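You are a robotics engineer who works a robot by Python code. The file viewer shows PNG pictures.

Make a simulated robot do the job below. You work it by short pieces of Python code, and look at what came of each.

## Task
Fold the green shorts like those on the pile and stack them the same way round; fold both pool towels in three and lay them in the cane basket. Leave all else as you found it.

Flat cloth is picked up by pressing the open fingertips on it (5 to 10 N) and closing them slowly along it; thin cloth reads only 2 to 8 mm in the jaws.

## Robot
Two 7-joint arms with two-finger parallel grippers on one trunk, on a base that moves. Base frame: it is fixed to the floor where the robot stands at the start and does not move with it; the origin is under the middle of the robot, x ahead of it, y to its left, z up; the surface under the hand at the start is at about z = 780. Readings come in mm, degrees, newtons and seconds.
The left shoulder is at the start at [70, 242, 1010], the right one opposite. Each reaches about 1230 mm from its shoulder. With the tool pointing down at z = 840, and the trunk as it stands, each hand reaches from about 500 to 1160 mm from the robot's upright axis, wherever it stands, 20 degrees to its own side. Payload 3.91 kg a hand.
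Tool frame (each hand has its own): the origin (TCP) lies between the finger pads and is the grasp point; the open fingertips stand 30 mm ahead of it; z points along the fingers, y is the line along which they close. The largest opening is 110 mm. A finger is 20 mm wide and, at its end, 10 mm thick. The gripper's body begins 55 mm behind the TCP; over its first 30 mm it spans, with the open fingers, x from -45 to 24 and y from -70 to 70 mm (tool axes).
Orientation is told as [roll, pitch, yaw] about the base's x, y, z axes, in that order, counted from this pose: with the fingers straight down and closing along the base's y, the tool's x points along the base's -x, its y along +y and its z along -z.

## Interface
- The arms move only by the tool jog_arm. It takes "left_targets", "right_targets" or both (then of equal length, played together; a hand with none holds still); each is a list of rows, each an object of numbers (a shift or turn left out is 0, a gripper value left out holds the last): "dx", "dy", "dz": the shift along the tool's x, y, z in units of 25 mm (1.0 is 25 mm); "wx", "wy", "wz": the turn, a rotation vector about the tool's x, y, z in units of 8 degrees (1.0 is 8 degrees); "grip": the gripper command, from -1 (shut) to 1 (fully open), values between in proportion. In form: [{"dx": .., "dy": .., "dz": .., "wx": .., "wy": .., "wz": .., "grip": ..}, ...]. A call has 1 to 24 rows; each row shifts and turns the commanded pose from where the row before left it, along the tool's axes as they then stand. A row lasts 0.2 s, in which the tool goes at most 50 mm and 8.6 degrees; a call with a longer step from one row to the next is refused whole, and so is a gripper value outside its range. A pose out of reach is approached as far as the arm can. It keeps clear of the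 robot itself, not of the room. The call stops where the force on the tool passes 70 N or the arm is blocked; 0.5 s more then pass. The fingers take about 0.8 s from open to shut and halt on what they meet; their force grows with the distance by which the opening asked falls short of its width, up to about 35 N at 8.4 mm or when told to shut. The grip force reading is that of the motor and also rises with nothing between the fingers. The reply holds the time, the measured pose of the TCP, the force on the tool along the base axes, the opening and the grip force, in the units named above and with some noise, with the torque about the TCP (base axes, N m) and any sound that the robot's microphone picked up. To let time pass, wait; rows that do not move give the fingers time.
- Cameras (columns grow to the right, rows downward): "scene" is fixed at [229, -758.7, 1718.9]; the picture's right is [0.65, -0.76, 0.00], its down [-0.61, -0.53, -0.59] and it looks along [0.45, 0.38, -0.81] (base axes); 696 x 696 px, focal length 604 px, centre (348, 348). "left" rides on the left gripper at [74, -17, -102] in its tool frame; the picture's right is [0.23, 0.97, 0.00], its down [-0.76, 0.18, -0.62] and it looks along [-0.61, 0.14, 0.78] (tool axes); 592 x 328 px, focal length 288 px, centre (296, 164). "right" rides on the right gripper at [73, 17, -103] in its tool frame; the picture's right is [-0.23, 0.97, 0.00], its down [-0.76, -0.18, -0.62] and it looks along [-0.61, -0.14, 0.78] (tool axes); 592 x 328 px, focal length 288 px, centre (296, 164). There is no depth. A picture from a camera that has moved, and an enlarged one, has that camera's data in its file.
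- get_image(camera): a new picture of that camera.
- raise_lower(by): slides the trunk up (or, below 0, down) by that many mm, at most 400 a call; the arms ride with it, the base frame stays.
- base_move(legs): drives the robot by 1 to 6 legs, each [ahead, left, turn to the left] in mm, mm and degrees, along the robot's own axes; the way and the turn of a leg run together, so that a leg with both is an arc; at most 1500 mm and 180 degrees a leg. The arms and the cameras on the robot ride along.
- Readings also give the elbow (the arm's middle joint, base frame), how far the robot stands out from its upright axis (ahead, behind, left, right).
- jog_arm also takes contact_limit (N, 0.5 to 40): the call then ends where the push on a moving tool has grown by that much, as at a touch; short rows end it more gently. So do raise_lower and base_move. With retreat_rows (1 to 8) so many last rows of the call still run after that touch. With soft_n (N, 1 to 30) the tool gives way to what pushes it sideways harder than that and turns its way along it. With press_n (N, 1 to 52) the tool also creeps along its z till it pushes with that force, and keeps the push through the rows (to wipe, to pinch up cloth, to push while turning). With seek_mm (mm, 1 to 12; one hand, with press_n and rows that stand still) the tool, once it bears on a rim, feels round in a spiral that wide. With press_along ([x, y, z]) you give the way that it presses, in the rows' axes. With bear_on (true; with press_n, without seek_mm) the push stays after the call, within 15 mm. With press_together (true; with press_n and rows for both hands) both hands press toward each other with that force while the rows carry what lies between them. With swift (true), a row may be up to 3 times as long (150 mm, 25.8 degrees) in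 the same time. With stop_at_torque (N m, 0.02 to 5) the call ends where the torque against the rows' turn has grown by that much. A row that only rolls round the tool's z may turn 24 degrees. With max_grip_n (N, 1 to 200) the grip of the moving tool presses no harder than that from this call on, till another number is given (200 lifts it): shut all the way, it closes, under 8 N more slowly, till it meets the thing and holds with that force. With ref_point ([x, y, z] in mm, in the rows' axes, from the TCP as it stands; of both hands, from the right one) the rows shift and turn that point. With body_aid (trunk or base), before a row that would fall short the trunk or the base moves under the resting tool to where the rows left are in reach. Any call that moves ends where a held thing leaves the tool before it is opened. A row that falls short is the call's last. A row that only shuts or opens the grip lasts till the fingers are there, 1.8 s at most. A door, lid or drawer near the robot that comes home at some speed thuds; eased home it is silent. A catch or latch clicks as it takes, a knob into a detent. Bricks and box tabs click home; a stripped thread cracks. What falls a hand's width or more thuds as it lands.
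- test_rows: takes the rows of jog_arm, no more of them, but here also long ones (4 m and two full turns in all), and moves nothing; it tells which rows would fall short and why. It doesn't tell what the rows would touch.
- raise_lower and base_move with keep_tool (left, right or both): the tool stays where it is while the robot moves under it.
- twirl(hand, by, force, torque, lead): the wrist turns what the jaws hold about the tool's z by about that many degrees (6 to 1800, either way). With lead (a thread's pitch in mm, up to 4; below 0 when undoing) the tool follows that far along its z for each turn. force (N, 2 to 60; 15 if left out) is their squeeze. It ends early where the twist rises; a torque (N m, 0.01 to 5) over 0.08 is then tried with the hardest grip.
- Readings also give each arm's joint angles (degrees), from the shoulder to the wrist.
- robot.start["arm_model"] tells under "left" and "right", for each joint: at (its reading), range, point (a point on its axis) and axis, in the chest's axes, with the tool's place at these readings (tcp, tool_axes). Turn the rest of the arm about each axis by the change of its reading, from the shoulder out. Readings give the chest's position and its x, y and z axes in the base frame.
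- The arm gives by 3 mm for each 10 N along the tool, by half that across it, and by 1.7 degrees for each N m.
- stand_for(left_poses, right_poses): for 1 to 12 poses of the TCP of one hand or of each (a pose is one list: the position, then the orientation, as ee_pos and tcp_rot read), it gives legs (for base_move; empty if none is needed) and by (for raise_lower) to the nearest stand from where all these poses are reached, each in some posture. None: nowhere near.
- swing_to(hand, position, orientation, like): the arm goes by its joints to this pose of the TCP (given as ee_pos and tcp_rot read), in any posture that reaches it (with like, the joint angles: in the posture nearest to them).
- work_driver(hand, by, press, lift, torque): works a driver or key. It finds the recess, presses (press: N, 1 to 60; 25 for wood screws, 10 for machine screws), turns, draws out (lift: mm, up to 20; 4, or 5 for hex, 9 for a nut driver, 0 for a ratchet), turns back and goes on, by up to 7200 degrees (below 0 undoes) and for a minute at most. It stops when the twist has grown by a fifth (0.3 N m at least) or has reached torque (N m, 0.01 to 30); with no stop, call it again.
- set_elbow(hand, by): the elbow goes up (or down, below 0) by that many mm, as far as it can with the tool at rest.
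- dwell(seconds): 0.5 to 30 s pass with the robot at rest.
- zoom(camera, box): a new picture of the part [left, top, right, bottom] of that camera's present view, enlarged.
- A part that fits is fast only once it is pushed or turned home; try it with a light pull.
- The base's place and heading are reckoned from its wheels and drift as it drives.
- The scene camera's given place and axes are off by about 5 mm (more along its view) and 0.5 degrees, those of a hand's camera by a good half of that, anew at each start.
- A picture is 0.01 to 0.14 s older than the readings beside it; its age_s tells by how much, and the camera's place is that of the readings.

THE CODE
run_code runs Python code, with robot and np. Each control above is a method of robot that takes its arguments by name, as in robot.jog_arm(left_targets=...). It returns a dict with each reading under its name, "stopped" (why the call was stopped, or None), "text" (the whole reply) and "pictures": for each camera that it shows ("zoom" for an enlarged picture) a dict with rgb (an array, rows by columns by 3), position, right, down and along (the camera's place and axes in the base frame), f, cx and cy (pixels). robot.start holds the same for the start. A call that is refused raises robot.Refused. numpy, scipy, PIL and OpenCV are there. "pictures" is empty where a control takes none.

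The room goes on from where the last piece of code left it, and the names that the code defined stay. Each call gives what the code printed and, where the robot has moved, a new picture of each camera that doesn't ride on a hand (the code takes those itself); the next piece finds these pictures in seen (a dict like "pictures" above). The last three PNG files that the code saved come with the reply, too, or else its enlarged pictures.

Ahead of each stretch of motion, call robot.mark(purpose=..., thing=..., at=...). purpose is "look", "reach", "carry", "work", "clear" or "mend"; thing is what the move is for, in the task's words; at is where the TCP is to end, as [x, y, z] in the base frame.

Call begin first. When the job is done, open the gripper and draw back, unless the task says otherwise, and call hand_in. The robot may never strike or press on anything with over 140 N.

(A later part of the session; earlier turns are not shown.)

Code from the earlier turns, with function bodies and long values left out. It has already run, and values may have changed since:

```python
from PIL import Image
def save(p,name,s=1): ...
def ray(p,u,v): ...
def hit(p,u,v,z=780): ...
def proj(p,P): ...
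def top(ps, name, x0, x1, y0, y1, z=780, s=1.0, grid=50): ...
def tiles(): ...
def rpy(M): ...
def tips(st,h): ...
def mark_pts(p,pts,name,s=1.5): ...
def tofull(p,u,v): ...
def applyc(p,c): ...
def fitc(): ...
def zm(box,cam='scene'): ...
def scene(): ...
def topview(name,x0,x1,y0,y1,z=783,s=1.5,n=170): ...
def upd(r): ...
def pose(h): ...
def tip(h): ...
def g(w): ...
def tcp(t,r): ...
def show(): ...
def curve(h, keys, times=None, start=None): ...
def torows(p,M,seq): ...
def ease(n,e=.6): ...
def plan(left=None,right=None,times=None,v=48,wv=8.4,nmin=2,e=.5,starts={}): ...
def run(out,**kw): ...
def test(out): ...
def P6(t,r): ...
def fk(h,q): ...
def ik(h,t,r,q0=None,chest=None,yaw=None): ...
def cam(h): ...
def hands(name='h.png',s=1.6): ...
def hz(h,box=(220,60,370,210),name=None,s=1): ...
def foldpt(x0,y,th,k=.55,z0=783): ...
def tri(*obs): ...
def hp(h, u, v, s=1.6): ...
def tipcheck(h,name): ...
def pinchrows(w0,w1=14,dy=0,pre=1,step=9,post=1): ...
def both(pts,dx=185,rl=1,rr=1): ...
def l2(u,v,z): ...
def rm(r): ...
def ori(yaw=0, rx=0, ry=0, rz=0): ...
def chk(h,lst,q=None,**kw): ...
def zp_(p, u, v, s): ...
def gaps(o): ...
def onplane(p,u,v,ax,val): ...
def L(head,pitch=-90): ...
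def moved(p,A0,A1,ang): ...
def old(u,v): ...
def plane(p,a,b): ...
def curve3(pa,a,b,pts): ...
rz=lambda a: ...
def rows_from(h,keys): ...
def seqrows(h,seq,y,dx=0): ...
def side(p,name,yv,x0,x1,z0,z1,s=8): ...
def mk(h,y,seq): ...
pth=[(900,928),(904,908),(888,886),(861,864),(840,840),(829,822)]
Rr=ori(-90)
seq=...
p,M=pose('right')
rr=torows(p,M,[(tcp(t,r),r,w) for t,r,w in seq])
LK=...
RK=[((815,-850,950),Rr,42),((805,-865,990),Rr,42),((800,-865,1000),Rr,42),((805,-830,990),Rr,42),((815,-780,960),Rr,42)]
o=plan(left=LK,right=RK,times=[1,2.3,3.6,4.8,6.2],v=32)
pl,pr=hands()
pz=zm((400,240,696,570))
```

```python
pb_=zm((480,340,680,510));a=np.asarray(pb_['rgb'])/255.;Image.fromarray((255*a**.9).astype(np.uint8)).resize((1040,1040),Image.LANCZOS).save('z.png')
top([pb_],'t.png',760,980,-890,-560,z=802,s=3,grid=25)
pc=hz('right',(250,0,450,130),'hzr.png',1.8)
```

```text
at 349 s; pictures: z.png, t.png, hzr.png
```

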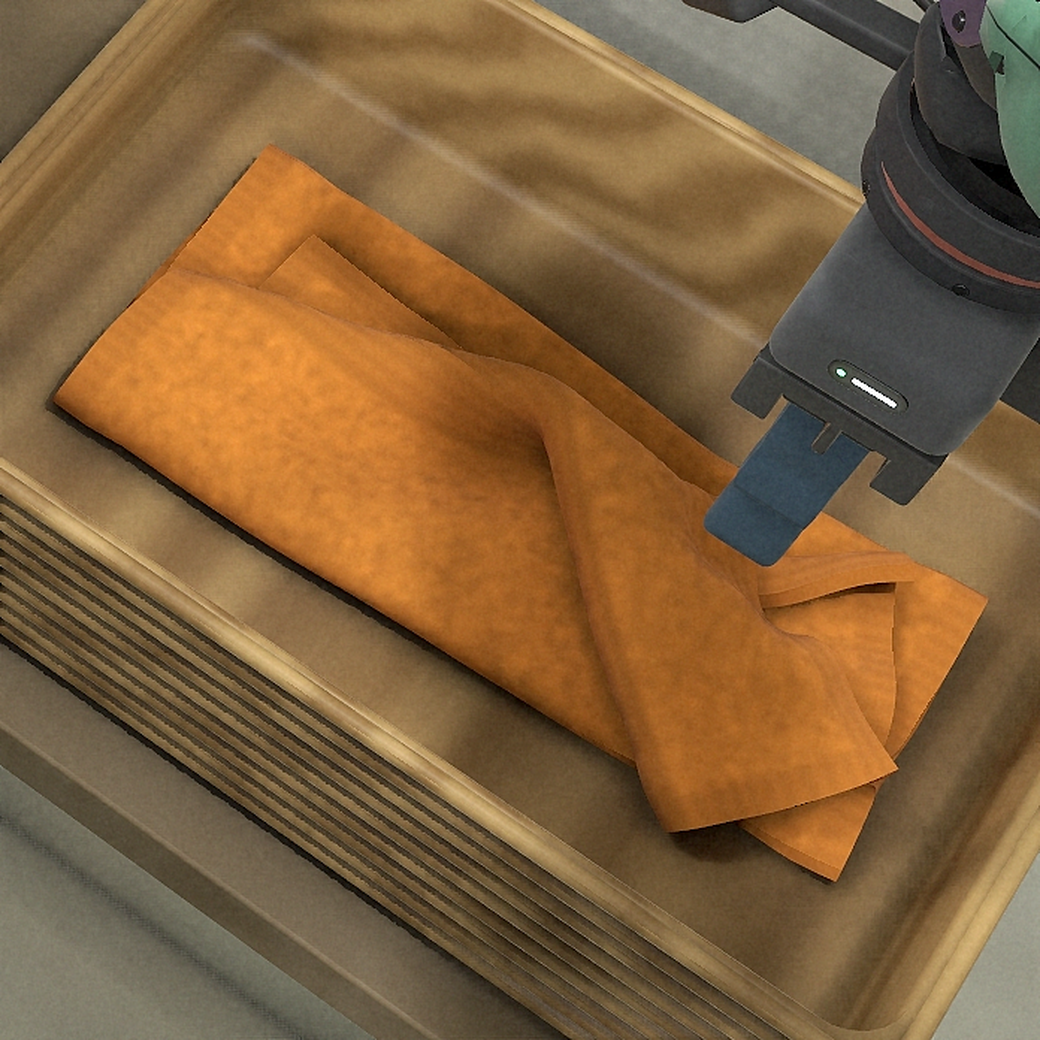

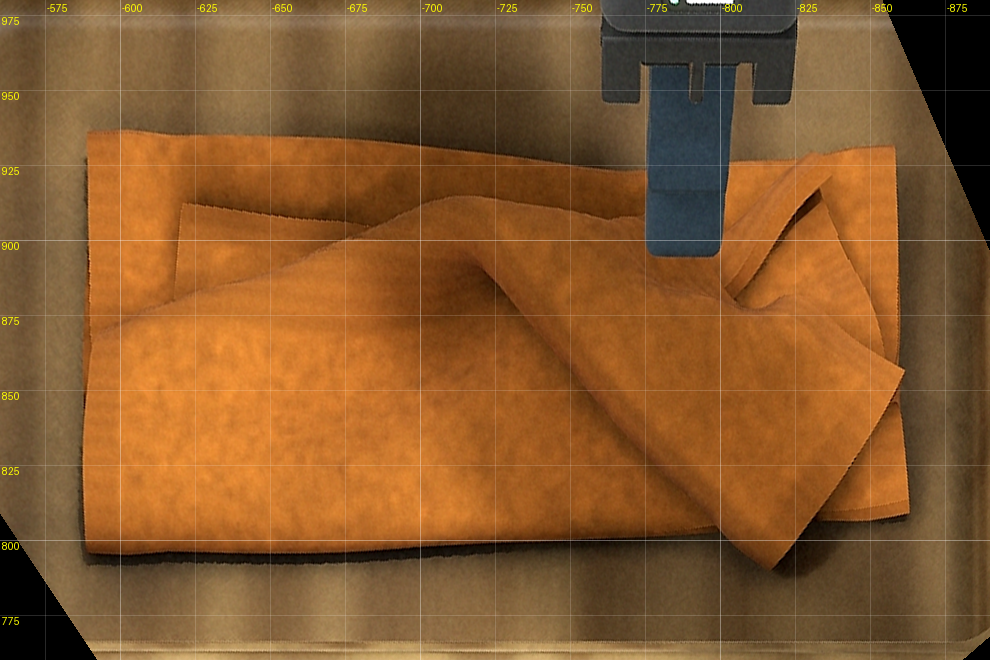

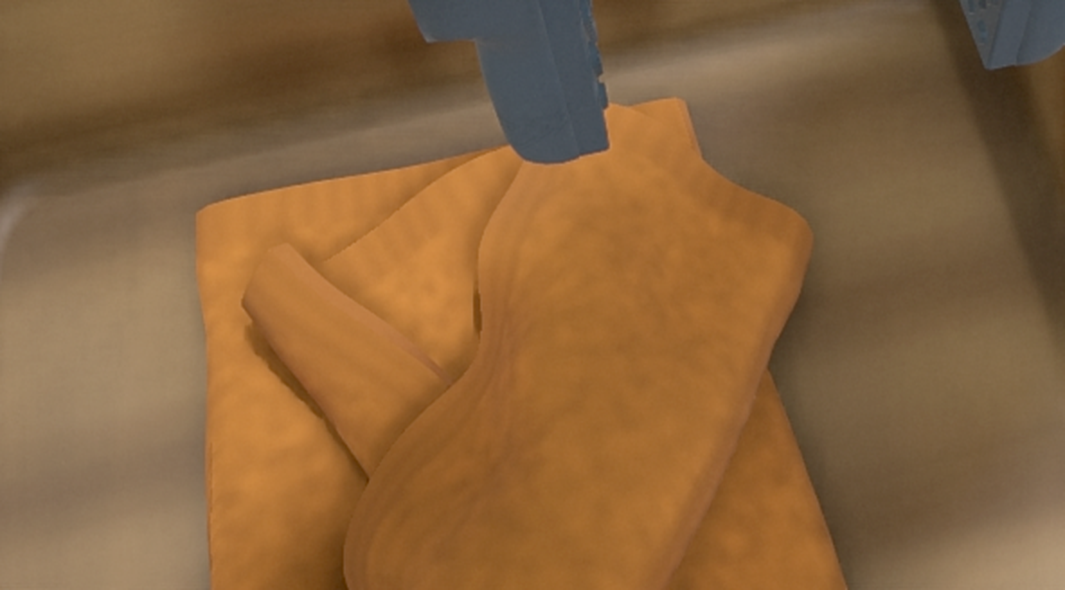

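```python
pp=zm((350,195,520,375));a=np.asarray(pp['rgb'])/255.;Image.fromarray((255*a**.8).astype(np.uint8)).resize((974,974),Image.LANCZOS).save('z.png')
pa=hz('left',(180,0,400,200),'hzl.png',1.8)
```

```text
at 349 s; pictures: z.png, hzl.png
```

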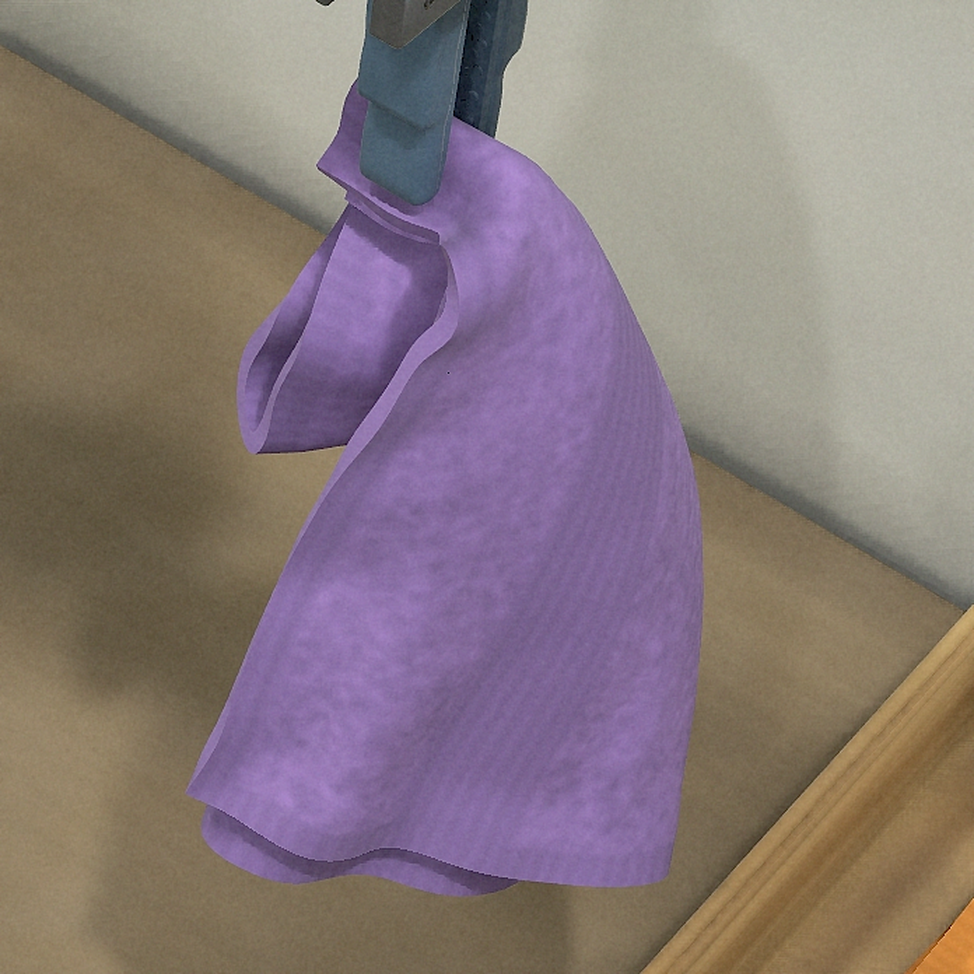

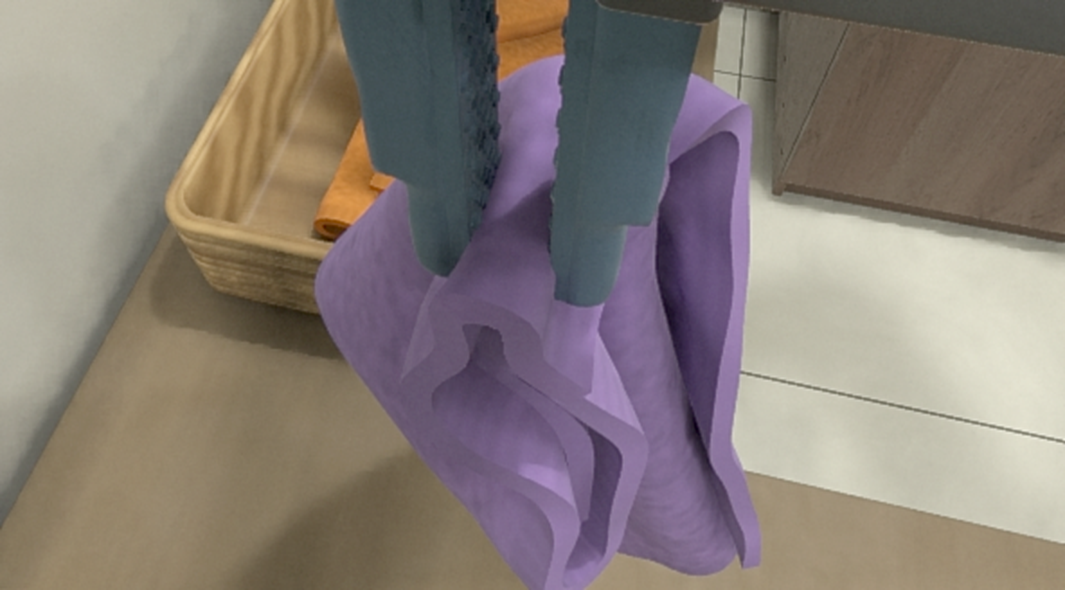

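```python
s_=974/696
def T2(a,b): return tri((pp,a[0]/s_,a[1]/s_),(pa,*zp_(pa,*b,1.8)))
print('hem corner',T2((189,794),(752,566)))
print('crease corner?',T2((203,830),(730,555)),T2((215,848),(715,570)))
print('far-left corner',T2((256,452),(565,590)))
print('far-right',T2((668,882),(318,285)))
# hem edge: epipolar pairs
for a in[(215,750),(260,640),(300,545),(345,465),(400,375),(455,320)]:
    best=min(((T2(a,b)[1][0],b) for b in [(np.interp(v,[110,200,300,400,440,500,565],[744,742,738,724,722,738,752]),v) for v in range(110,566,4)]))
    print(a,best,T2(a,best[1])[0])
```

```text
hem corner (array([ 687.8, -421. ,  941.5]), [0.3, 0.3])
crease corner? (array([ 691.5, -425.9,  924. ]), [1.5, 1.5]) (array([ 695.6, -424.9,  909.3]), [1.1, 1.1])
far-left corner (array([ 751. , -388.9, 1014.1]), [0.8, 0.8])
far-right (array([ 880.9, -520.3,  814.9]), [36.6, 36.6])
(215, 750) (0.2, (np.float64(747.0461538461539), 542)) [ 693.8 -424.1  959.6]
(260, 640) (0.2, (np.float64(734.2666666666667), 486)) [ 706.5 -427.9 1001.5]
(300, 545) (0.1, (np.float64(722.3), 434)) [ 716.8 -430.5 1035.2]
(345, 465) (0.0, (np.float64(731.0), 350)) [ 721.8 -438.8 1069.5]
(400, 375) (0.0, (np.float64(740.48), 238)) [ 727.6 -448.2 1105.7]
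(455, 320) (0.1, (np.float64(743.4666666666667), 134)) [ 732.5 -458.7 1128.6]
at 349 s; pictures: none, as the robot has not moved
```

```python
RH=ori(-180,0,-65,8)
LK=[((785,-300,1160),ori(-120,0,-20,2)),((800,-170,1180),ori(-155,0,-45,5)),((800,-70,1180),RH)]
RK=[((780,-680,1010),ori(-105,0,-10),50),((660,-420,1030),ori(-145,0,-38,4),56),((590,-190,1025),ori(-175,0,-60,8),60)]
chk('left',LK);chk('right',[k[:2] for k in RK]+[((605,-100,1018),RH),((705,-85,970),RH)])
o=plan(left=LK,right=RK,times=[1,2.1,3.1],v=42,wv=7.5);print(len(o['left']));test(o);gaps(o)
```

```text
left [ 785 -300 1160] [  17.   10. -116.] err 0.0 [ 94.  44. -80. 116.  78. -97. -39.] elbow [ 605.  178. 1274.]
left [ 800 -170 1180] [  23.   40. -142.] err 0.0 [ 98.  60. -86. 129.  55. -89. -74.] elbow [ 508.  295. 1282.]
left [ 800  -70 1180] [   0.   65. -172.] err 0.0 [ 97.  73. -93. 136.  30. -81. -95.] elbow [ 413.  365. 1262.]
right [ 780 -680 1010] [  10.    3. -105.] err 0.0 [ 108.   48. -115.  107.  -90.   69.  -25.] elbow [  386. -1013.  1342.]
right [ 660 -420 1030] [  24.   30. -134.] err 0.0 [  94.   34.  -98.  133. -130.   83.   56.] elbow [ 491. -925. 1261.]
right [ 590 -190 1025] [   9.   60. -162.] err 0.0 [  80.    5.  -97.  130. -161.  107.   94.] elbow [ 596. -678. 1139.]
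right [ 605 -100 1018] [   0.   65. -172.] err 0.0 [  83.   -5. -101.  121. -164.  106.  103.] elbow [ 608. -584. 1161.]
right [705 -85 970] [   0.   65. -172.] err 0.0 [  85.   -4. -106.  109. -164.   92.  105.] elbow [ 610. -589. 1178.]
29
29 rows: every row is in reach
[405. 408. 411. 413. 415. 415. 415. 414. 412. 410. 406. 399. 388. 375.
 362. 349. 338. 328. 320. 313. 308. 303. 298. 295. 293. 291. 289. 288.
 287.]
at 349 s; pictures: scene
```

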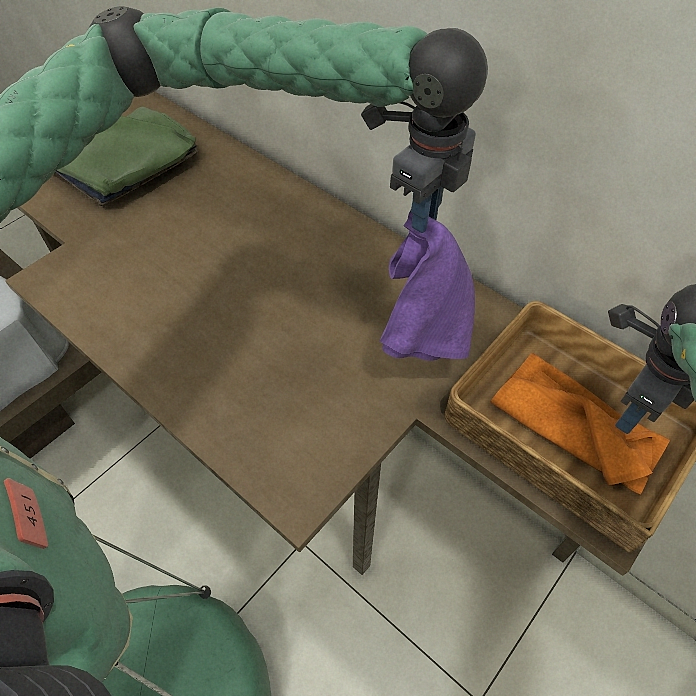

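```python
RH=ori(-180,0,-65,18)
LK=[((785,-320,1160),ori(-120,0,-20,5)),((800,-200,1180),ori(-155,0,-45,12)),((810,-100,1180),RH)]
RK=[((770,-690,1010),ori(-105,0,-10),50),((650,-450,1035),ori(-145,0,-38,8),56),((600,-215,1030),ori(-178,0,-63,17),60)]
chk('left',LK);chk('right',[k[:2] for k in RK]+[((715,-125,970),RH)])
o=plan(left=LK,right=RK,times=[1,2.2,3.3],v=46,wv=8.3);print(len(o['left']));test(o);gaps(o)
robot.mark(purpose='mend',thing='purple pool towel: take its second corner',at=[690,-135,985])
run(o);show()
ps=scene();pl,pr=hands()
pp=zm((200,0,460,300));a=np.asarray(pp['rgb'])/255.;Image.fromarray((255*a**.8).astype(np.uint8)).resize((974,974),Image.LANCZOS).save('z.png')
```

```text
left [ 785 -320 1160] [  17.   10. -113.] err 0.0 [ 94.  41. -81. 115.  78. -98. -35.] elbow [ 617.  157. 1278.]
left [ 800 -200 1180] [  23.   40. -135.] err 0.0 [100.  54. -89. 127.  55. -95. -64.] elbow [ 544.  256. 1300.]
left [ 810 -100 1180] [   0.   65. -162.] err 0.0 [103.  64. -99. 133.  31. -94. -85.] elbow [ 479.  318. 1292.]
right [ 770 -690 1010] [  10.    3. -105.] err 0.0 [ 108.   49. -115.  108.  -90.   70.  -26.] elbow [  374. -1021.  1340.]
right [ 650 -450 1035] [  24.   30. -130.] err 0.0 [  94.   40.  -98.  136. -130.   79.   51.] elbow [ 458. -963. 1263.]
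right [ 600 -215 1030] [   4.   63. -159.] err 0.0 [  86.   12. -102.  134. -164.   94.   97.] elbow [ 589. -736. 1192.]
right [ 715 -125  970] [   0.   65. -162.] err 0.0 [  94.    1. -113.  114. -164.   78.  109.] elbow [ 610. -640. 1256.]
24
24 rows: every row is in reach
[404. 406. 408. 408. 408. 406. 404. 400. 395. 386. 374. 361. 348. 337.
 327. 319. 311. 305. 299. 294. 291. 287. 285. 283.]
t 355.2 stopped None
left tip [ 809.4  -98.7 1178.3] rot [1.1, 65.0, -160.8] F [0.2, 0.5, -1.7] w 9.4 gf 27.3 q [101.8, 63.4, -98.0, 134.2, 30.3, -95.5, -84.9] el [476.0, 320.0, 1290.0]
right tip [ 601.9 -212.8 1029.1] rot [4.0, 62.5, -158.6] F [-1.2, -0.4, 0.7] w 59.8 gf 0.1 q [88.3, 11.2, -103.3, 134.8, -162.8, 94.2, 99.5] el [587.0, -731.0, 1215.0]
at 357 s; pictures: scene, h.png, z.png
```

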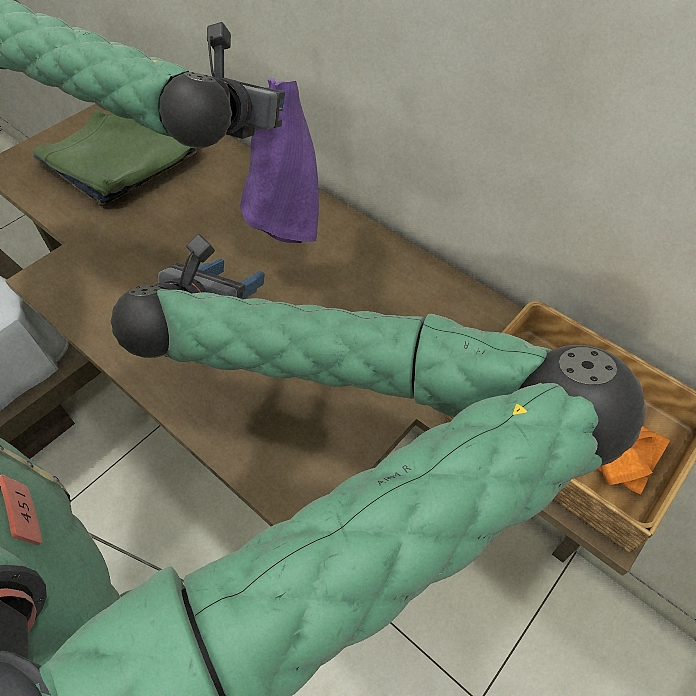

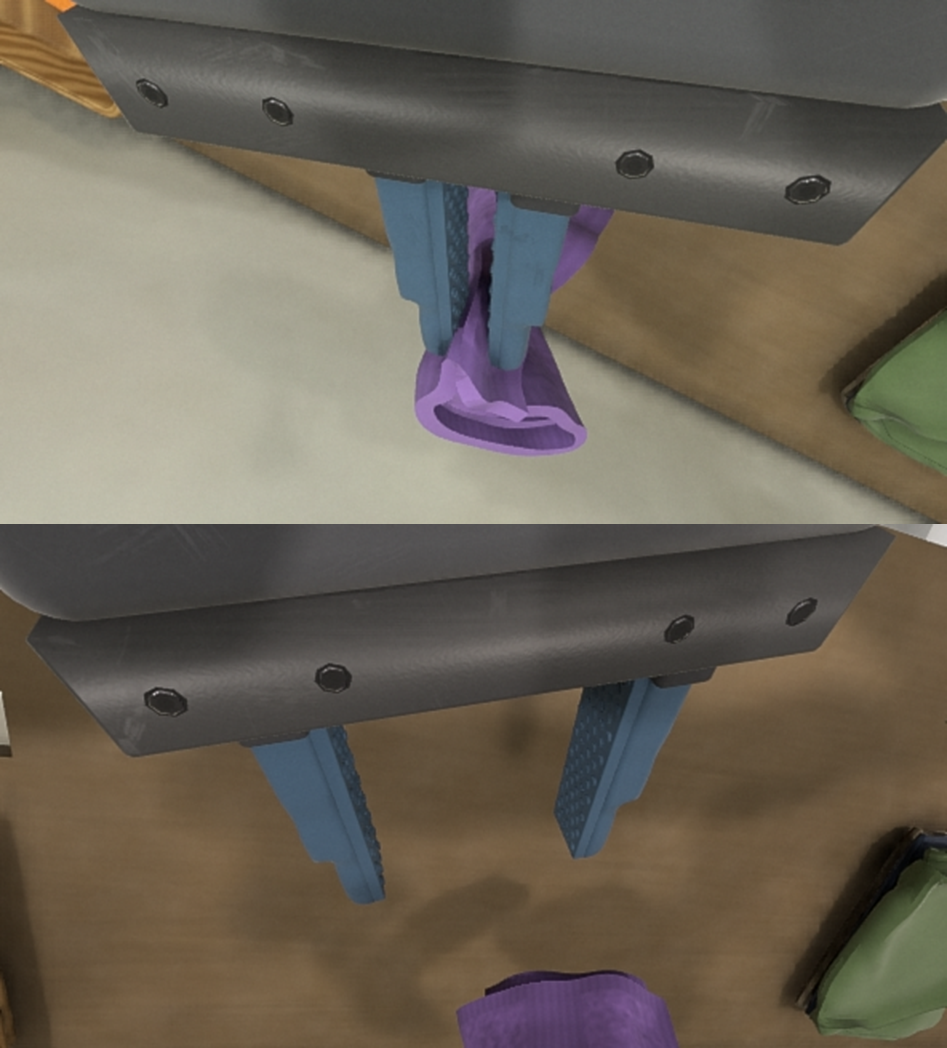

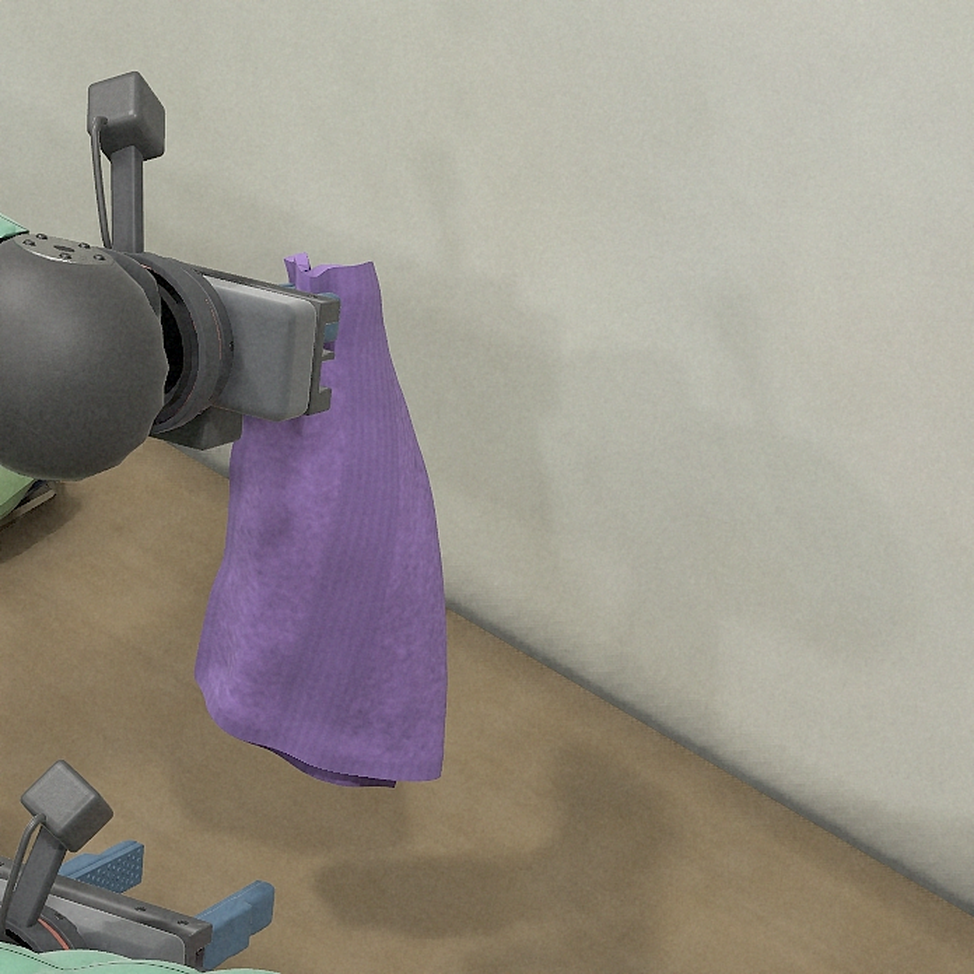

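```python
pa=hz('left',(200,20,380,200),'hzl.png',1.8);pc=hz('right',(140,0,340,110),'hzr.png',1.8)
pq=zm((225,60,335,255));a=np.asarray(pq['rgb'])/255.;Image.fromarray((255*a**.7).astype(np.uint8)).resize((974,974),Image.LANCZOS).save('z.png')
```

```text
at 359 s; pictures: hzl.png, hzr.png, z.png
```

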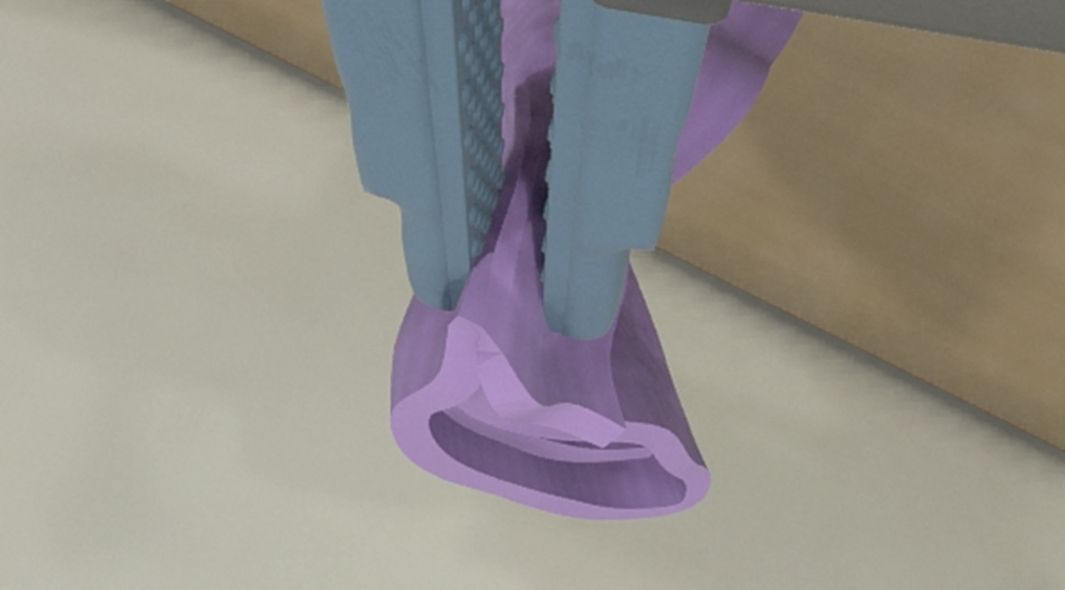

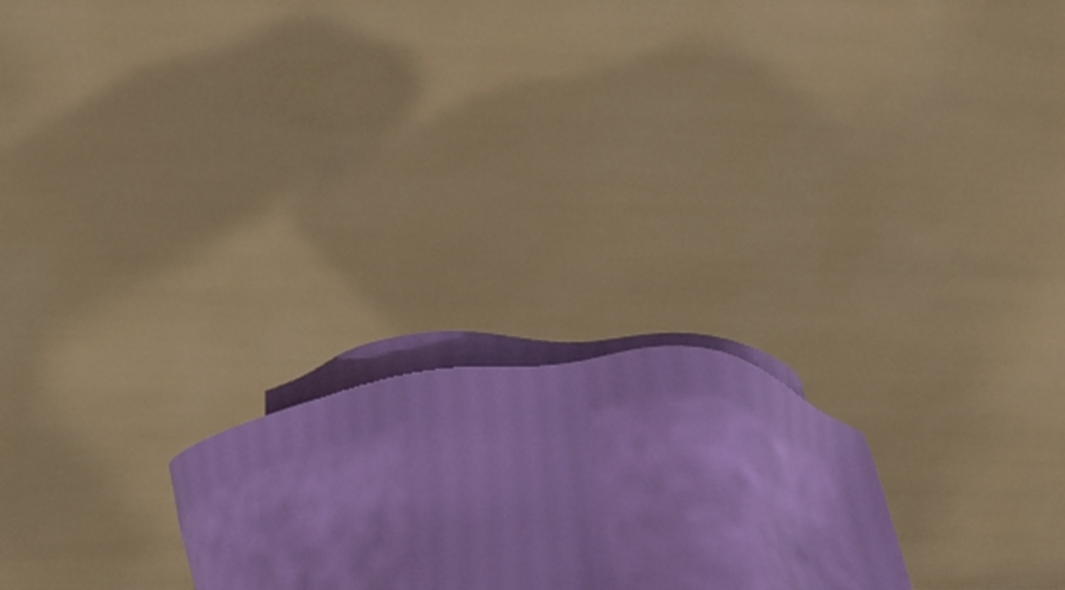

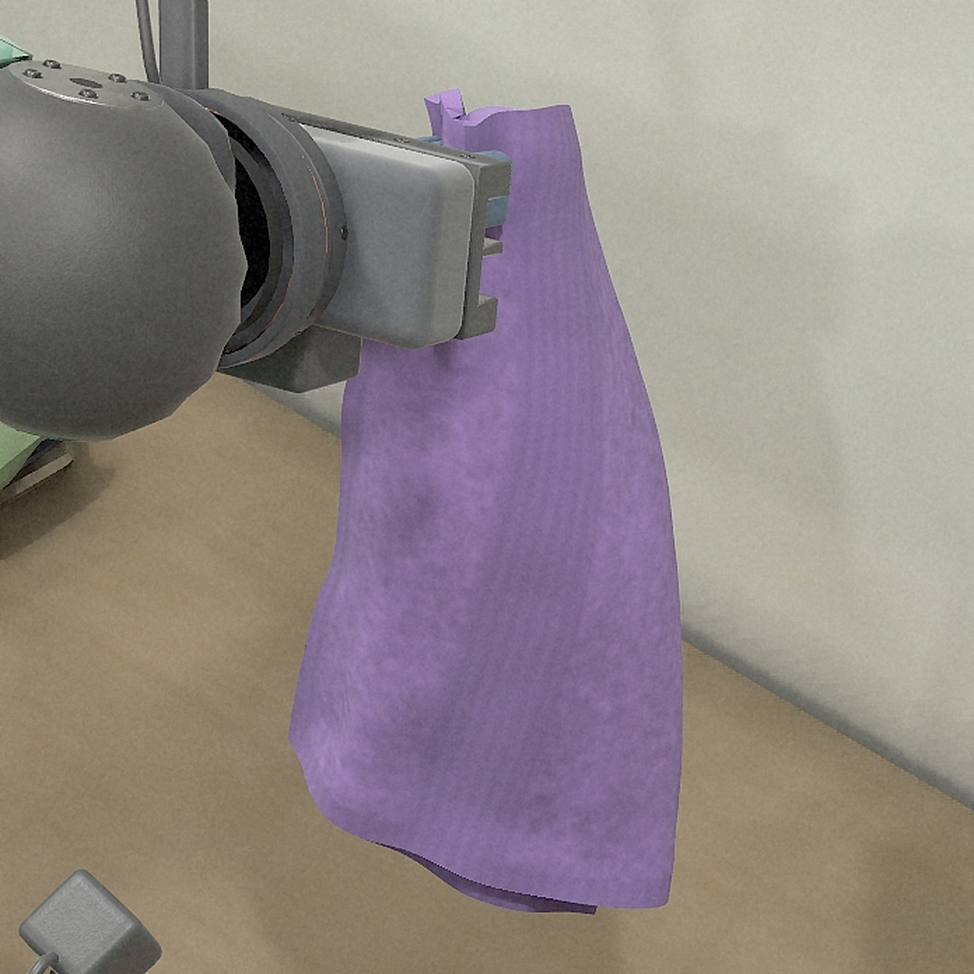

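```python
def T3(a,b): return tri((pq,a[0]/s_,a[1]/s_),(pc,*zp_(pc,*b,1.8)))
print('near corner',T3((290,738),(865,435)),'far corner',T3((668,903),(170,462)),'inner hem corner',T3((597,908),(266,390)))
print('mid',T3((330,825),(690,346)))
for hd in (30,40,50):
    print(hd)
    pts=[(0,1075,-62),(70,1010,-55),(140,940,-42),(200,870,-25),(235,825,-10)]
    u=np.array([np.cos(np.radians(hd)),np.sin(np.radians(hd))]);P0=np.array([610,-60])
    chk('left',[((*(P0+u*d_),z),ori(-180,0,a,hd)) for d_,z,a in pts])
```

```text
near corner (array([756.1, -27.1, 944.7]), [0.4, 0.4]) far corner (array([ 818.5, -160.3,  898.1]), [0.5, 0.5]) inner hem corner (array([ 800.8, -139.5,  894.1]), [1.3, 1.3])
mid (array([728.8, -79.3, 950.2]), [1.6, 1.6])
30
left [ 610.  -60. 1075.] [   0.   62. -150.] err 75.1 [ 105.   59. -117.  144.   36. -115.  -58.] elbow [ 510.  296. 1299.]
left [ 671.  -25. 1010.] [   0.   55. -150.] err 6.9 [ 102.   69. -120.  144.   28. -101.  -64.] elbow [ 433.  359. 1264.]
left [731.  10. 940.] [   0.   42. -150.] err 0.0 [ 100.   72. -120.  133.   37.  -85.  -71.] elbow [ 410.  373. 1253.]
left [783.  40. 870.] [   0.   25. -150.] err 0.0 [  97.   71. -119.  119.   55.  -71.  -84.] elbow [ 420.  367. 1246.]
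left [814.  57. 825.] [   0.   10. -150.] err 0.0 [  94.   68. -117.  107.   74.  -66.  -98.] elbow [ 443.  353. 1237.]
40
left [ 610.  -60. 1075.] [   0.   62. -140.] err 51.0 [ 118.   50. -132.  144.   49. -115.  -39.] elbow [ 536.  241. 1392.]
left [ 664.  -15. 1010.] [   0.   55. -140.] err 0.0 [ 119.   61. -139.  143.   38. -102.  -48.] elbow [ 471.  318. 1350.]
left [717.  30. 940.] [   0.   42. -140.] err 0.0 [ 117.   67. -140.  133.   42.  -85.  -58.] elbow [ 432.  353. 1318.]
left [763.  69. 870.] [   0.   25. -140.] err 0.0 [ 114.   69. -139.  120.   57.  -69.  -72.] elbow [ 422.  362. 1298.]
left [790.  91. 825.] [   0.   10. -140.] err 0.0 [ 109.   68. -136.  108.   76.  -61.  -88.] elbow [ 434.  356. 1285.]
50
left [ 610.  -60. 1075.] [   0.   62. -130.] err 24.6 [ 123.   44. -137.  144.   60. -115.  -27.] elbow [ 545.  205. 1436.]
left [ 655.   -6. 1010.] [   0.   55. -130.] err 0.0 [ 124.   54. -145.  142.   48. -104.  -35.] elbow [ 496.  281. 1396.]
left [700.  47. 940.] [   0.   42. -130.] err 0.0 [ 123.   64. -147.  133.   47.  -88.  -47.] elbow [ 443.  339. 1349.]
left [739.  93. 870.] [   0.   25. -130.] err 0.0 [ 120.   70. -146.  121.   59.  -71.  -63.] elbow [ 411.  367. 1314.]
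left [761. 120. 825.] [   0.   10. -130.] err 0.0 [ 116.   71. -144.  111.   76.  -61.  -79.] elbow [ 409.  370. 1296.]
at 359 s; pictures: none, as the robot has not moved
```

```python
LK=[((770,10,1170),ori(-180,0,-63,-15)),((660,150,1140),ori(-180,0,-62,-55)),((570,235,1100),ori(-180,0,-60,-88)),
    ((560,215,1040),ori(-180,0,-57,-92)),((560,140,975),ori(-180,0,-47,-92)),((560,60,900),ori(-180,0,-32,-91)),((570,0,840),ori(-180,0,-15,-90)),((610,-20,812),ori(-180,0,0,-90))]
chk('left',LK)
RK=[((600,-290,1020),ori(-150,0,-42,10),60),((620,-400,980),ori(-95,0,-5),56)]
o=plan(left=LK[:3],right=[RK[0],((610,-350,1000),ori(-120,0,-22,5),58),RK[1]],v=40,wv=8);print(len(o['left']));test(o);gaps(o)
```

```text
left [ 770   10 1170] [  0.  63. 165.] err 0.0 [ 102.   91.  -97.  135.   45.  -47. -124.] elbow [ 248.  433. 1237.]
left [ 660  150 1140] [  0.  62. 125.] err 0.0 [ 36. 118. -55. 121.  -3.  35. -92.] elbow [  96.  405. 1436.]
left [ 570  235 1100] [-0. 60. 92.] err 0.0 [  36.  116.  -60.  108.  -11.   74. -111.] elbow [ 109.  412. 1419.]
left [ 560  215 1040] [ 0. 57. 88.] err 0.0 [  34.  114.  -62.  110.  -16.   70. -114.] elbow [ 129.  418. 1403.]
left [560 140 975] [ 0. 47. 88.] err 0.0 [  28.  111.  -58.  119.  -29.   55. -104.] elbow [ 159.  422. 1391.]
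left [560  60 900] [-0. 32. 89.] err 0.0 [ 20. 103. -49. 128. -62.  44. -73.] elbow [ 211.  430. 1337.]
left [570   0 840] [ 0. 15. 90.] err 0.0 [ 24.  87. -48. 132. -99.  62. -39.] elbow [ 267.  428. 1197.]
left [610 -20 812] [ 0.  0. 90.] err 0.0 [  31.   74.  -51.  129. -113.   84.  -30.] elbow [ 329.  390. 1094.]
18
18 rows: every row is in reach
[287. 296. 308. 323. 341. 362. 386. 412. 440. 468. 498. 526. 553. 578.
 600. 619. 635. 648.]
at 359 s; pictures: scene
```

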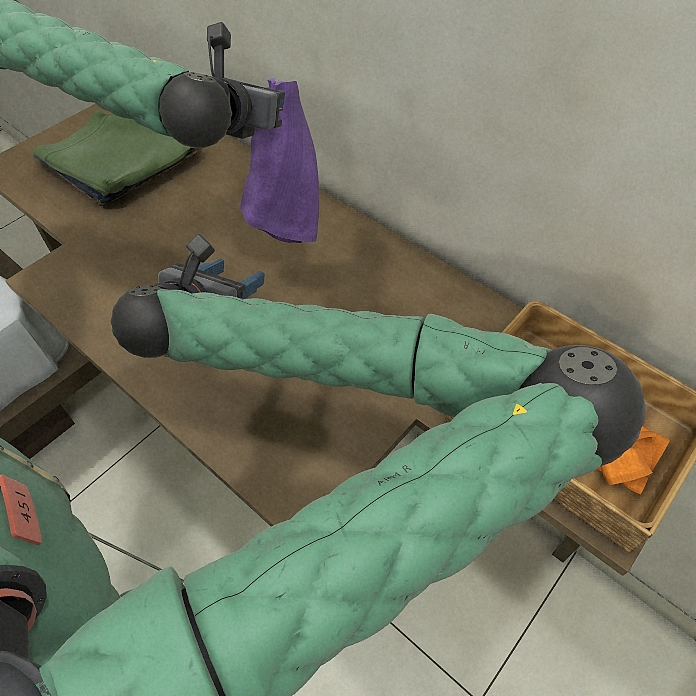

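```python
o=plan(left=LK,v=90,wv=14,e=0);print(len(o['left']))
r=robot.test_rows(left_targets=o['left']);print(r['text'])
# alternative: heading -50
def lay(P0,hd,end):
    u=np.array([np.cos(np.radians(hd)),np.sin(np.radians(hd))]);P0=np.array(P0)
    return [((*(P0+u*d_),z),ori(-180,0,a,hd)) for d_,z,a in [(-20,1100,-60),(0,1040,-57),(75,975,-47),(155,900,-32),(215,840,-15)]]
K2=[((700,30,1160),ori(-180,0,-62,-15))]+lay((500,200),-55,0)+[((660,-30,812),ori(-180,0,0,-80))]
chk('left',K2)
o=plan(left=K2,v=90,wv=14,e=0);print(len(o['left']));print(robot.test_rows(left_targets=o['left'])['text'])
```

```text
14
left hand would fall short: row 13 (row 13: joint 2 at its end (1 is at the shoulder); short by 4.0 mm and 1.0 degrees; another posture of the arm reaches the last pose; with body_aid the robot looks for a place from which the rows are in reach)
left [ 700   30 1160] [  0.  62. 165.] err 0.0 [ 101.  100.  -96.  142.   48.  -47. -127.] elbow [ 170.  443. 1222.]
left [ 489.  216. 1100.] [  0.  60. 125.] err 0.0 [  46.  134.  -78.  128.    2.   45. -110.] elbow [ -39.  350. 1485.]
left [ 500.  200. 1040.] [  0.  57. 125.] err 0.0 [  44.  129.  -80.  128.   -0.   38. -112.] elbow [-1.000e+00  3.720e+02  1.466e+03]
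left [543. 139. 975.] [  0.  47. 125.] err 0.0 [  27.  122.  -66.  132.   -6.   21. -104.] elbow [ 112.  389. 1474.]
left [589.  73. 900.] [  0.  32. 125.] err 0.0 [-16. 125. -32. 132.  -3.   4. -97.] elbow [ 318.  335. 1512.]
left [623.  24. 840.] [  0.  15. 125.] err 0.0 [ -36.  118.   -3.  129. -102.   29.    8.] elbow [ 389.  351. 1415.]
left [660 -30 812] [  0.   0. 100.] err 0.0 [-53. 136.  11. 123. -93.  34. -10.] elbow [ 529.  220. 1445.]
15
left hand would fall short: row 15 (row 15: joint 2, 7 at its end (1 is at the shoulder); short by 26.0 mm and 12.0 degrees; another posture of the arm reaches the last pose; with body_aid the robot looks for a place from which the rows are in reach)
at 359 s; pictures: scene
```

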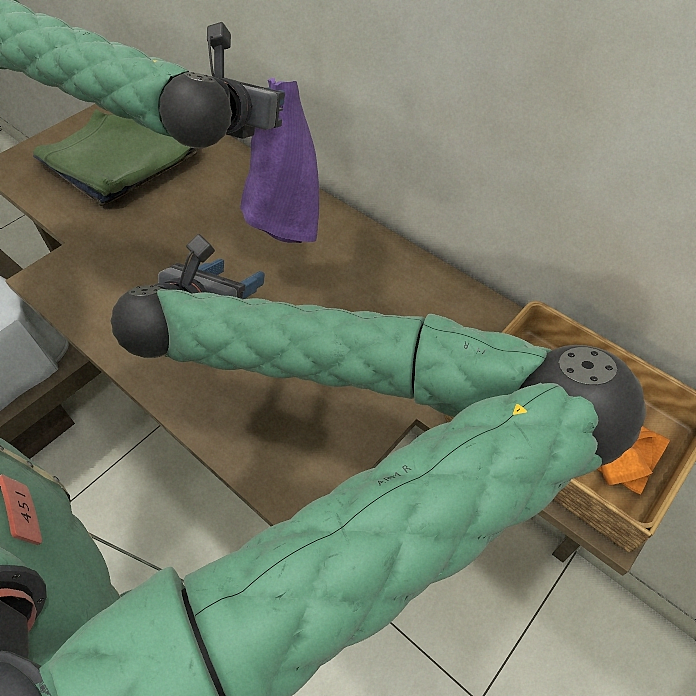

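```python
LK=[((740,-20,1140),ori(-180,0,-57,18)),((672,22,1085),ori(-180,0,-49,18)),((672,27,1050),ori(-180,0,-47,19)),((717,46,983),ori(-180,0,-40,21)),((770,70,910),ori(-180,0,-28,23)),((812,93,852),ori(-180,0,-15,25)),((836,112,818),ori(-180,0,-4,26))]
RK=[((585,-270,1025),ori(-160,0,-48,12),60),((595,-350,1005),ori(-125,0,-24,5),56),((620,-410,985),ori(-98,0,-6),52)]
RK=RK+[((622+i,-412-i,984),ori(-92,0,-2),52) for i in range(4)]
chk('left',LK)
o=plan(left=LK,right=RK,times=[1.6,3,3.7,4.8,6,7,7.8],v=30,wv=8.3);print(len(o['left']));test(o);gaps(o)
```

```text
left [ 740  -20 1140] [   0.   57. -162.] err 0.0 [101.  76. -99. 140.  36. -90. -89.] elbow [ 380.  388. 1263.]
left [ 672   22 1085] [   0.   49. -162.] err 14.3 [ 94.  85. -95. 144.  41. -86. -93.] elbow [ 303.  419. 1239.]
left [ 672   27 1050] [   0.   47. -161.] err 6.8 [ 89.  86. -94. 144.  38. -85. -90.] elbow [ 300.  421. 1232.]
left [717  46 983] [   0.   40. -159.] err 0.0 [ 85.  83. -97. 136.  41. -80. -90.] elbow [ 320.  414. 1224.]
left [770  70 910] [   0.   28. -157.] err 0.0 [ 83.  79. -98. 123.  52. -73. -96.] elbow [ 356.  399. 1214.]
left [812  93 852] [   0.   15. -155.] err 0.0 [  81.   74.  -98.  109.   67.  -70. -106.] elbow [ 394.  381. 1202.]
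left [836 112 818] [   0.    4. -154.] err 0.0 [  79.   71.  -98.   98.   80.  -71. -116.] elbow [ 422.  364. 1191.]
49
49 rows: left hand would fall short: row 7, 8 (row 7: joint 4 at its end (1 is at the shoulder); short by 31.0 mm and 3.0 degrees; another posture of the arm reaches the last pose; with body_aid the robot looks for a place from which the rows are in reach)
[281. 282. 283. 285. 287. 289. 292. 295. 299. 303. 308. 313. 318. 324.
 331. 340. 350. 361. 374. 387. 405. 426. 442. 446. 448. 452. 457. 462.
 468. 474. 480. 487. 494. 501. 508. 516. 523. 531. 539. 546. 553. 559.
 565. 570. 575. 580. 584. 588. 591.]
at 359 s; pictures: scene
```

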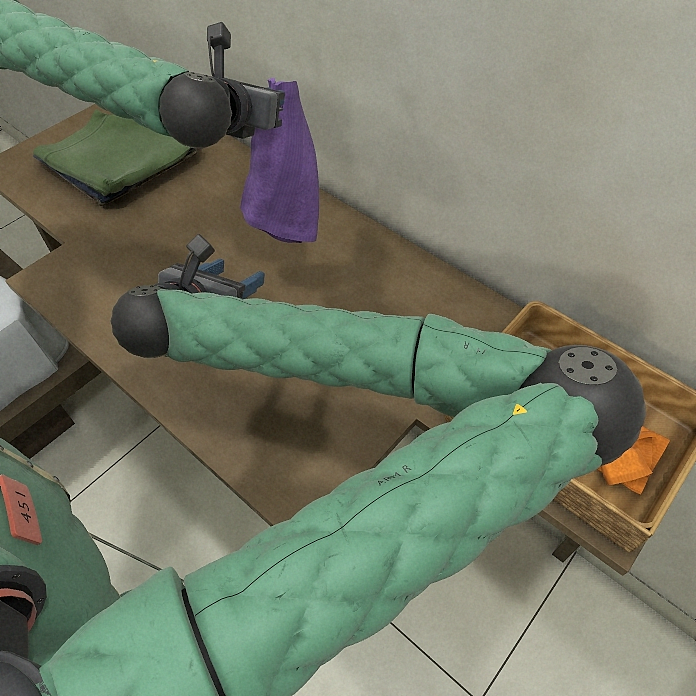

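```python
LK=[((758,-25,1135),ori(-180,0,-56,18)),((704,18,1083),ori(-180,0,-48,18)),((702,25,1050),ori(-180,0,-46,20)),((745,48,983),ori(-180,0,-39,24)),((795,77,910),ori(-180,0,-27,28)),((833,104,852),ori(-180,0,-14,31)),((854,124,820),ori(-180,0,-4,33))]
o=plan(left=LK,times=[1.6,3,3.7,4.8,6,7,7.8],v=30,wv=8.3);print(len(o['left']));test(o)
robot.mark(purpose='mend',thing='lay the purple pool towel on the table',at=[854,124,850])
run(o);show()
ps=scene();pl,pr=hands()
pp=zm((100,110,330,320));a=np.asarray(pp['rgb'])/255.;Image.fromarray((255*a**.8).astype(np.uint8)).resize((974,974),Image.LANCZOS).save('z.png')
```

```text
29
29 rows: every row is in reach
t 365.7 stopped None
left tip [854.7 124.4 820.9] rot [-0.1, 4.1, -147.0] F [-0.7, 0.2, -0.6] w 9.0 gf 26.0 q [87.3, 70.0, -107.2, 96.4, 82.1, -68.8, -109.7] el [429.0, 356.0, 1218.0]
right tip [ 601.6 -213.  1028.8] rot [4.1, 62.5, -158.6] F [-1.1, -0.2, 0.8] w 59.8 gf 0.1 q [88.3, 11.4, -103.4, 134.9, -163.0, 94.2, 99.6] el [587.0, -732.0, 1215.0]
at 366 s; pictures: scene, h.png, z.png
```

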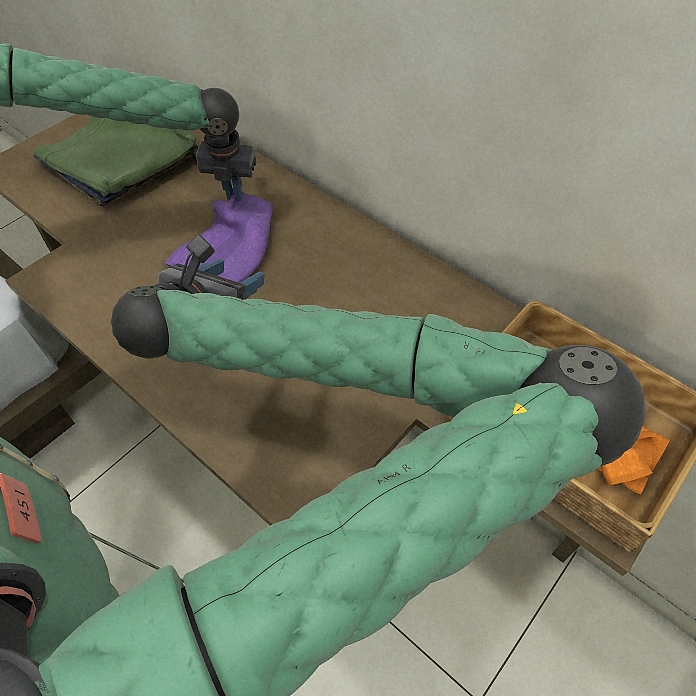

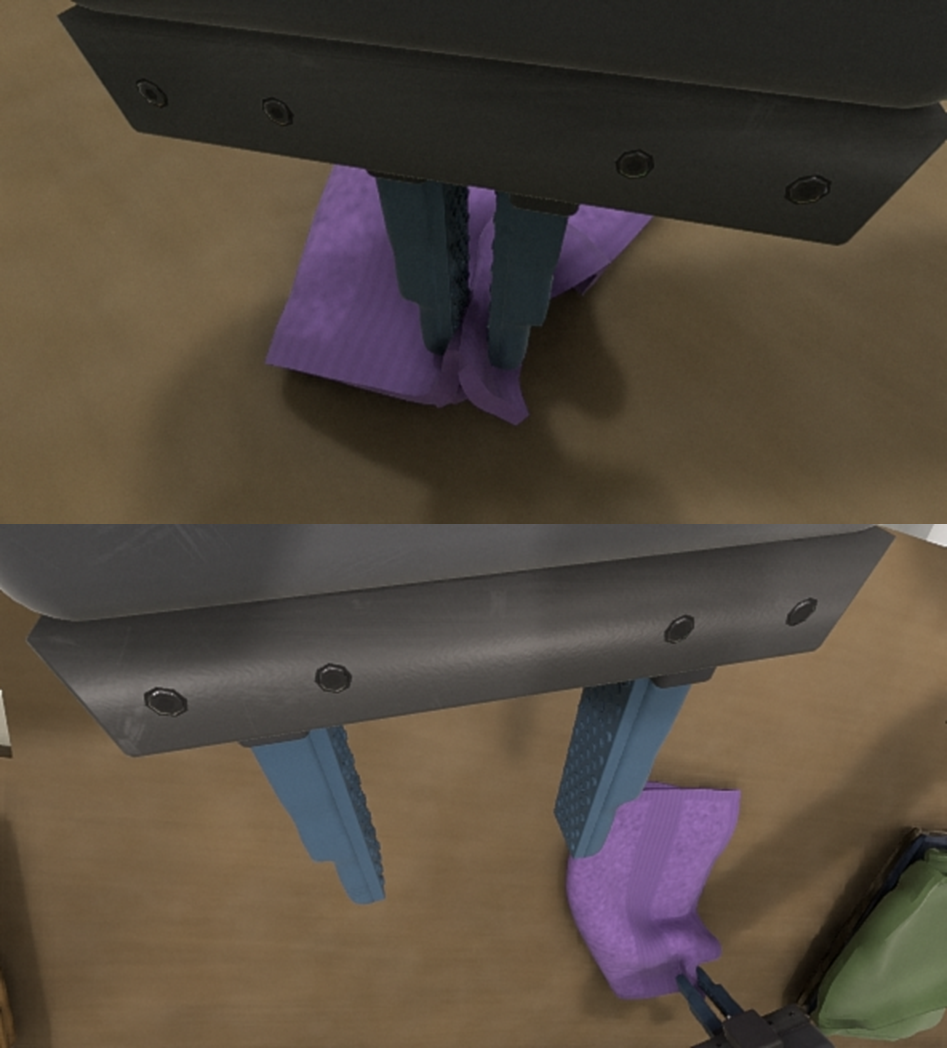

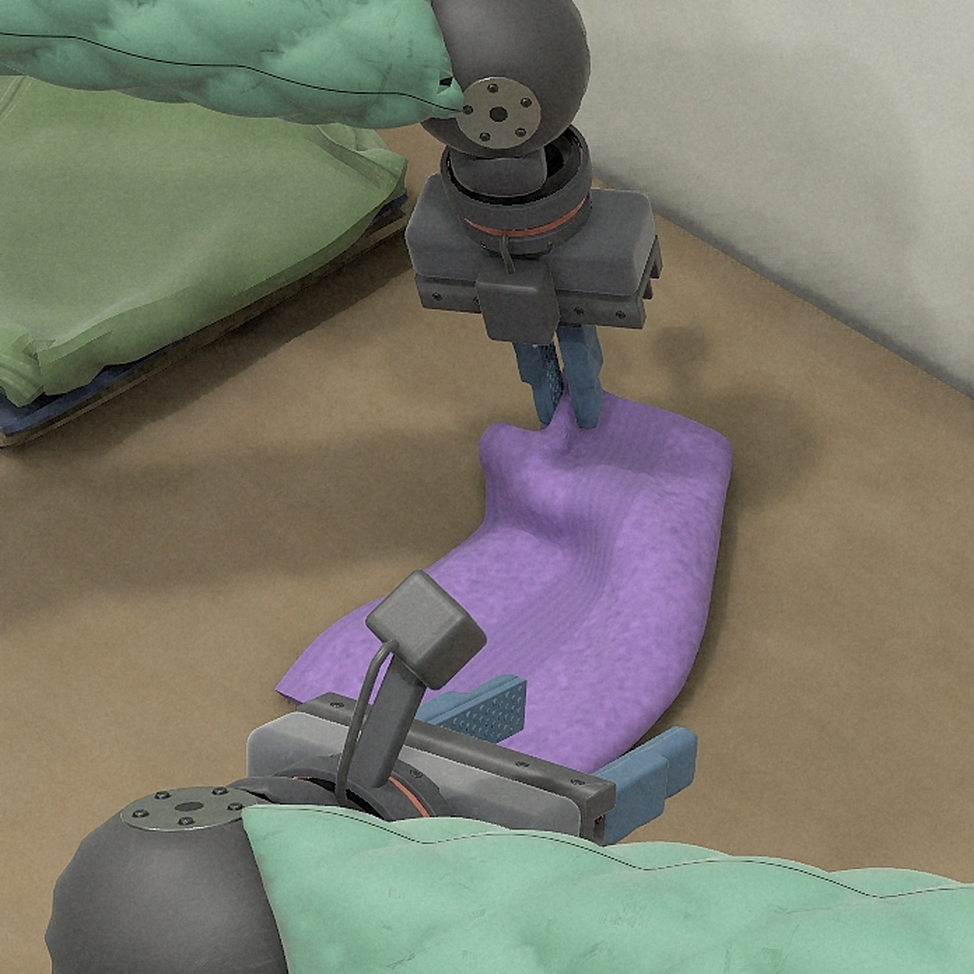

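```python
pc=hz('right',(110,10,250,180),'hzr.png',1.8)
top([pp],'t.png',560,960,-120,230,z=800,s=2.4,grid=25)
top([pc],'t2.png',560,960,-120,230,z=800,s=2.4,grid=25)
print(tri((pp,276/s_,690/s_),(pr,*hp('right',740,791))))
```

```text
(array([645.6, 120.8, 780.1]), [1.3, 1.3])
at 366 s; pictures: hzr.png, t.png, t2.png
```

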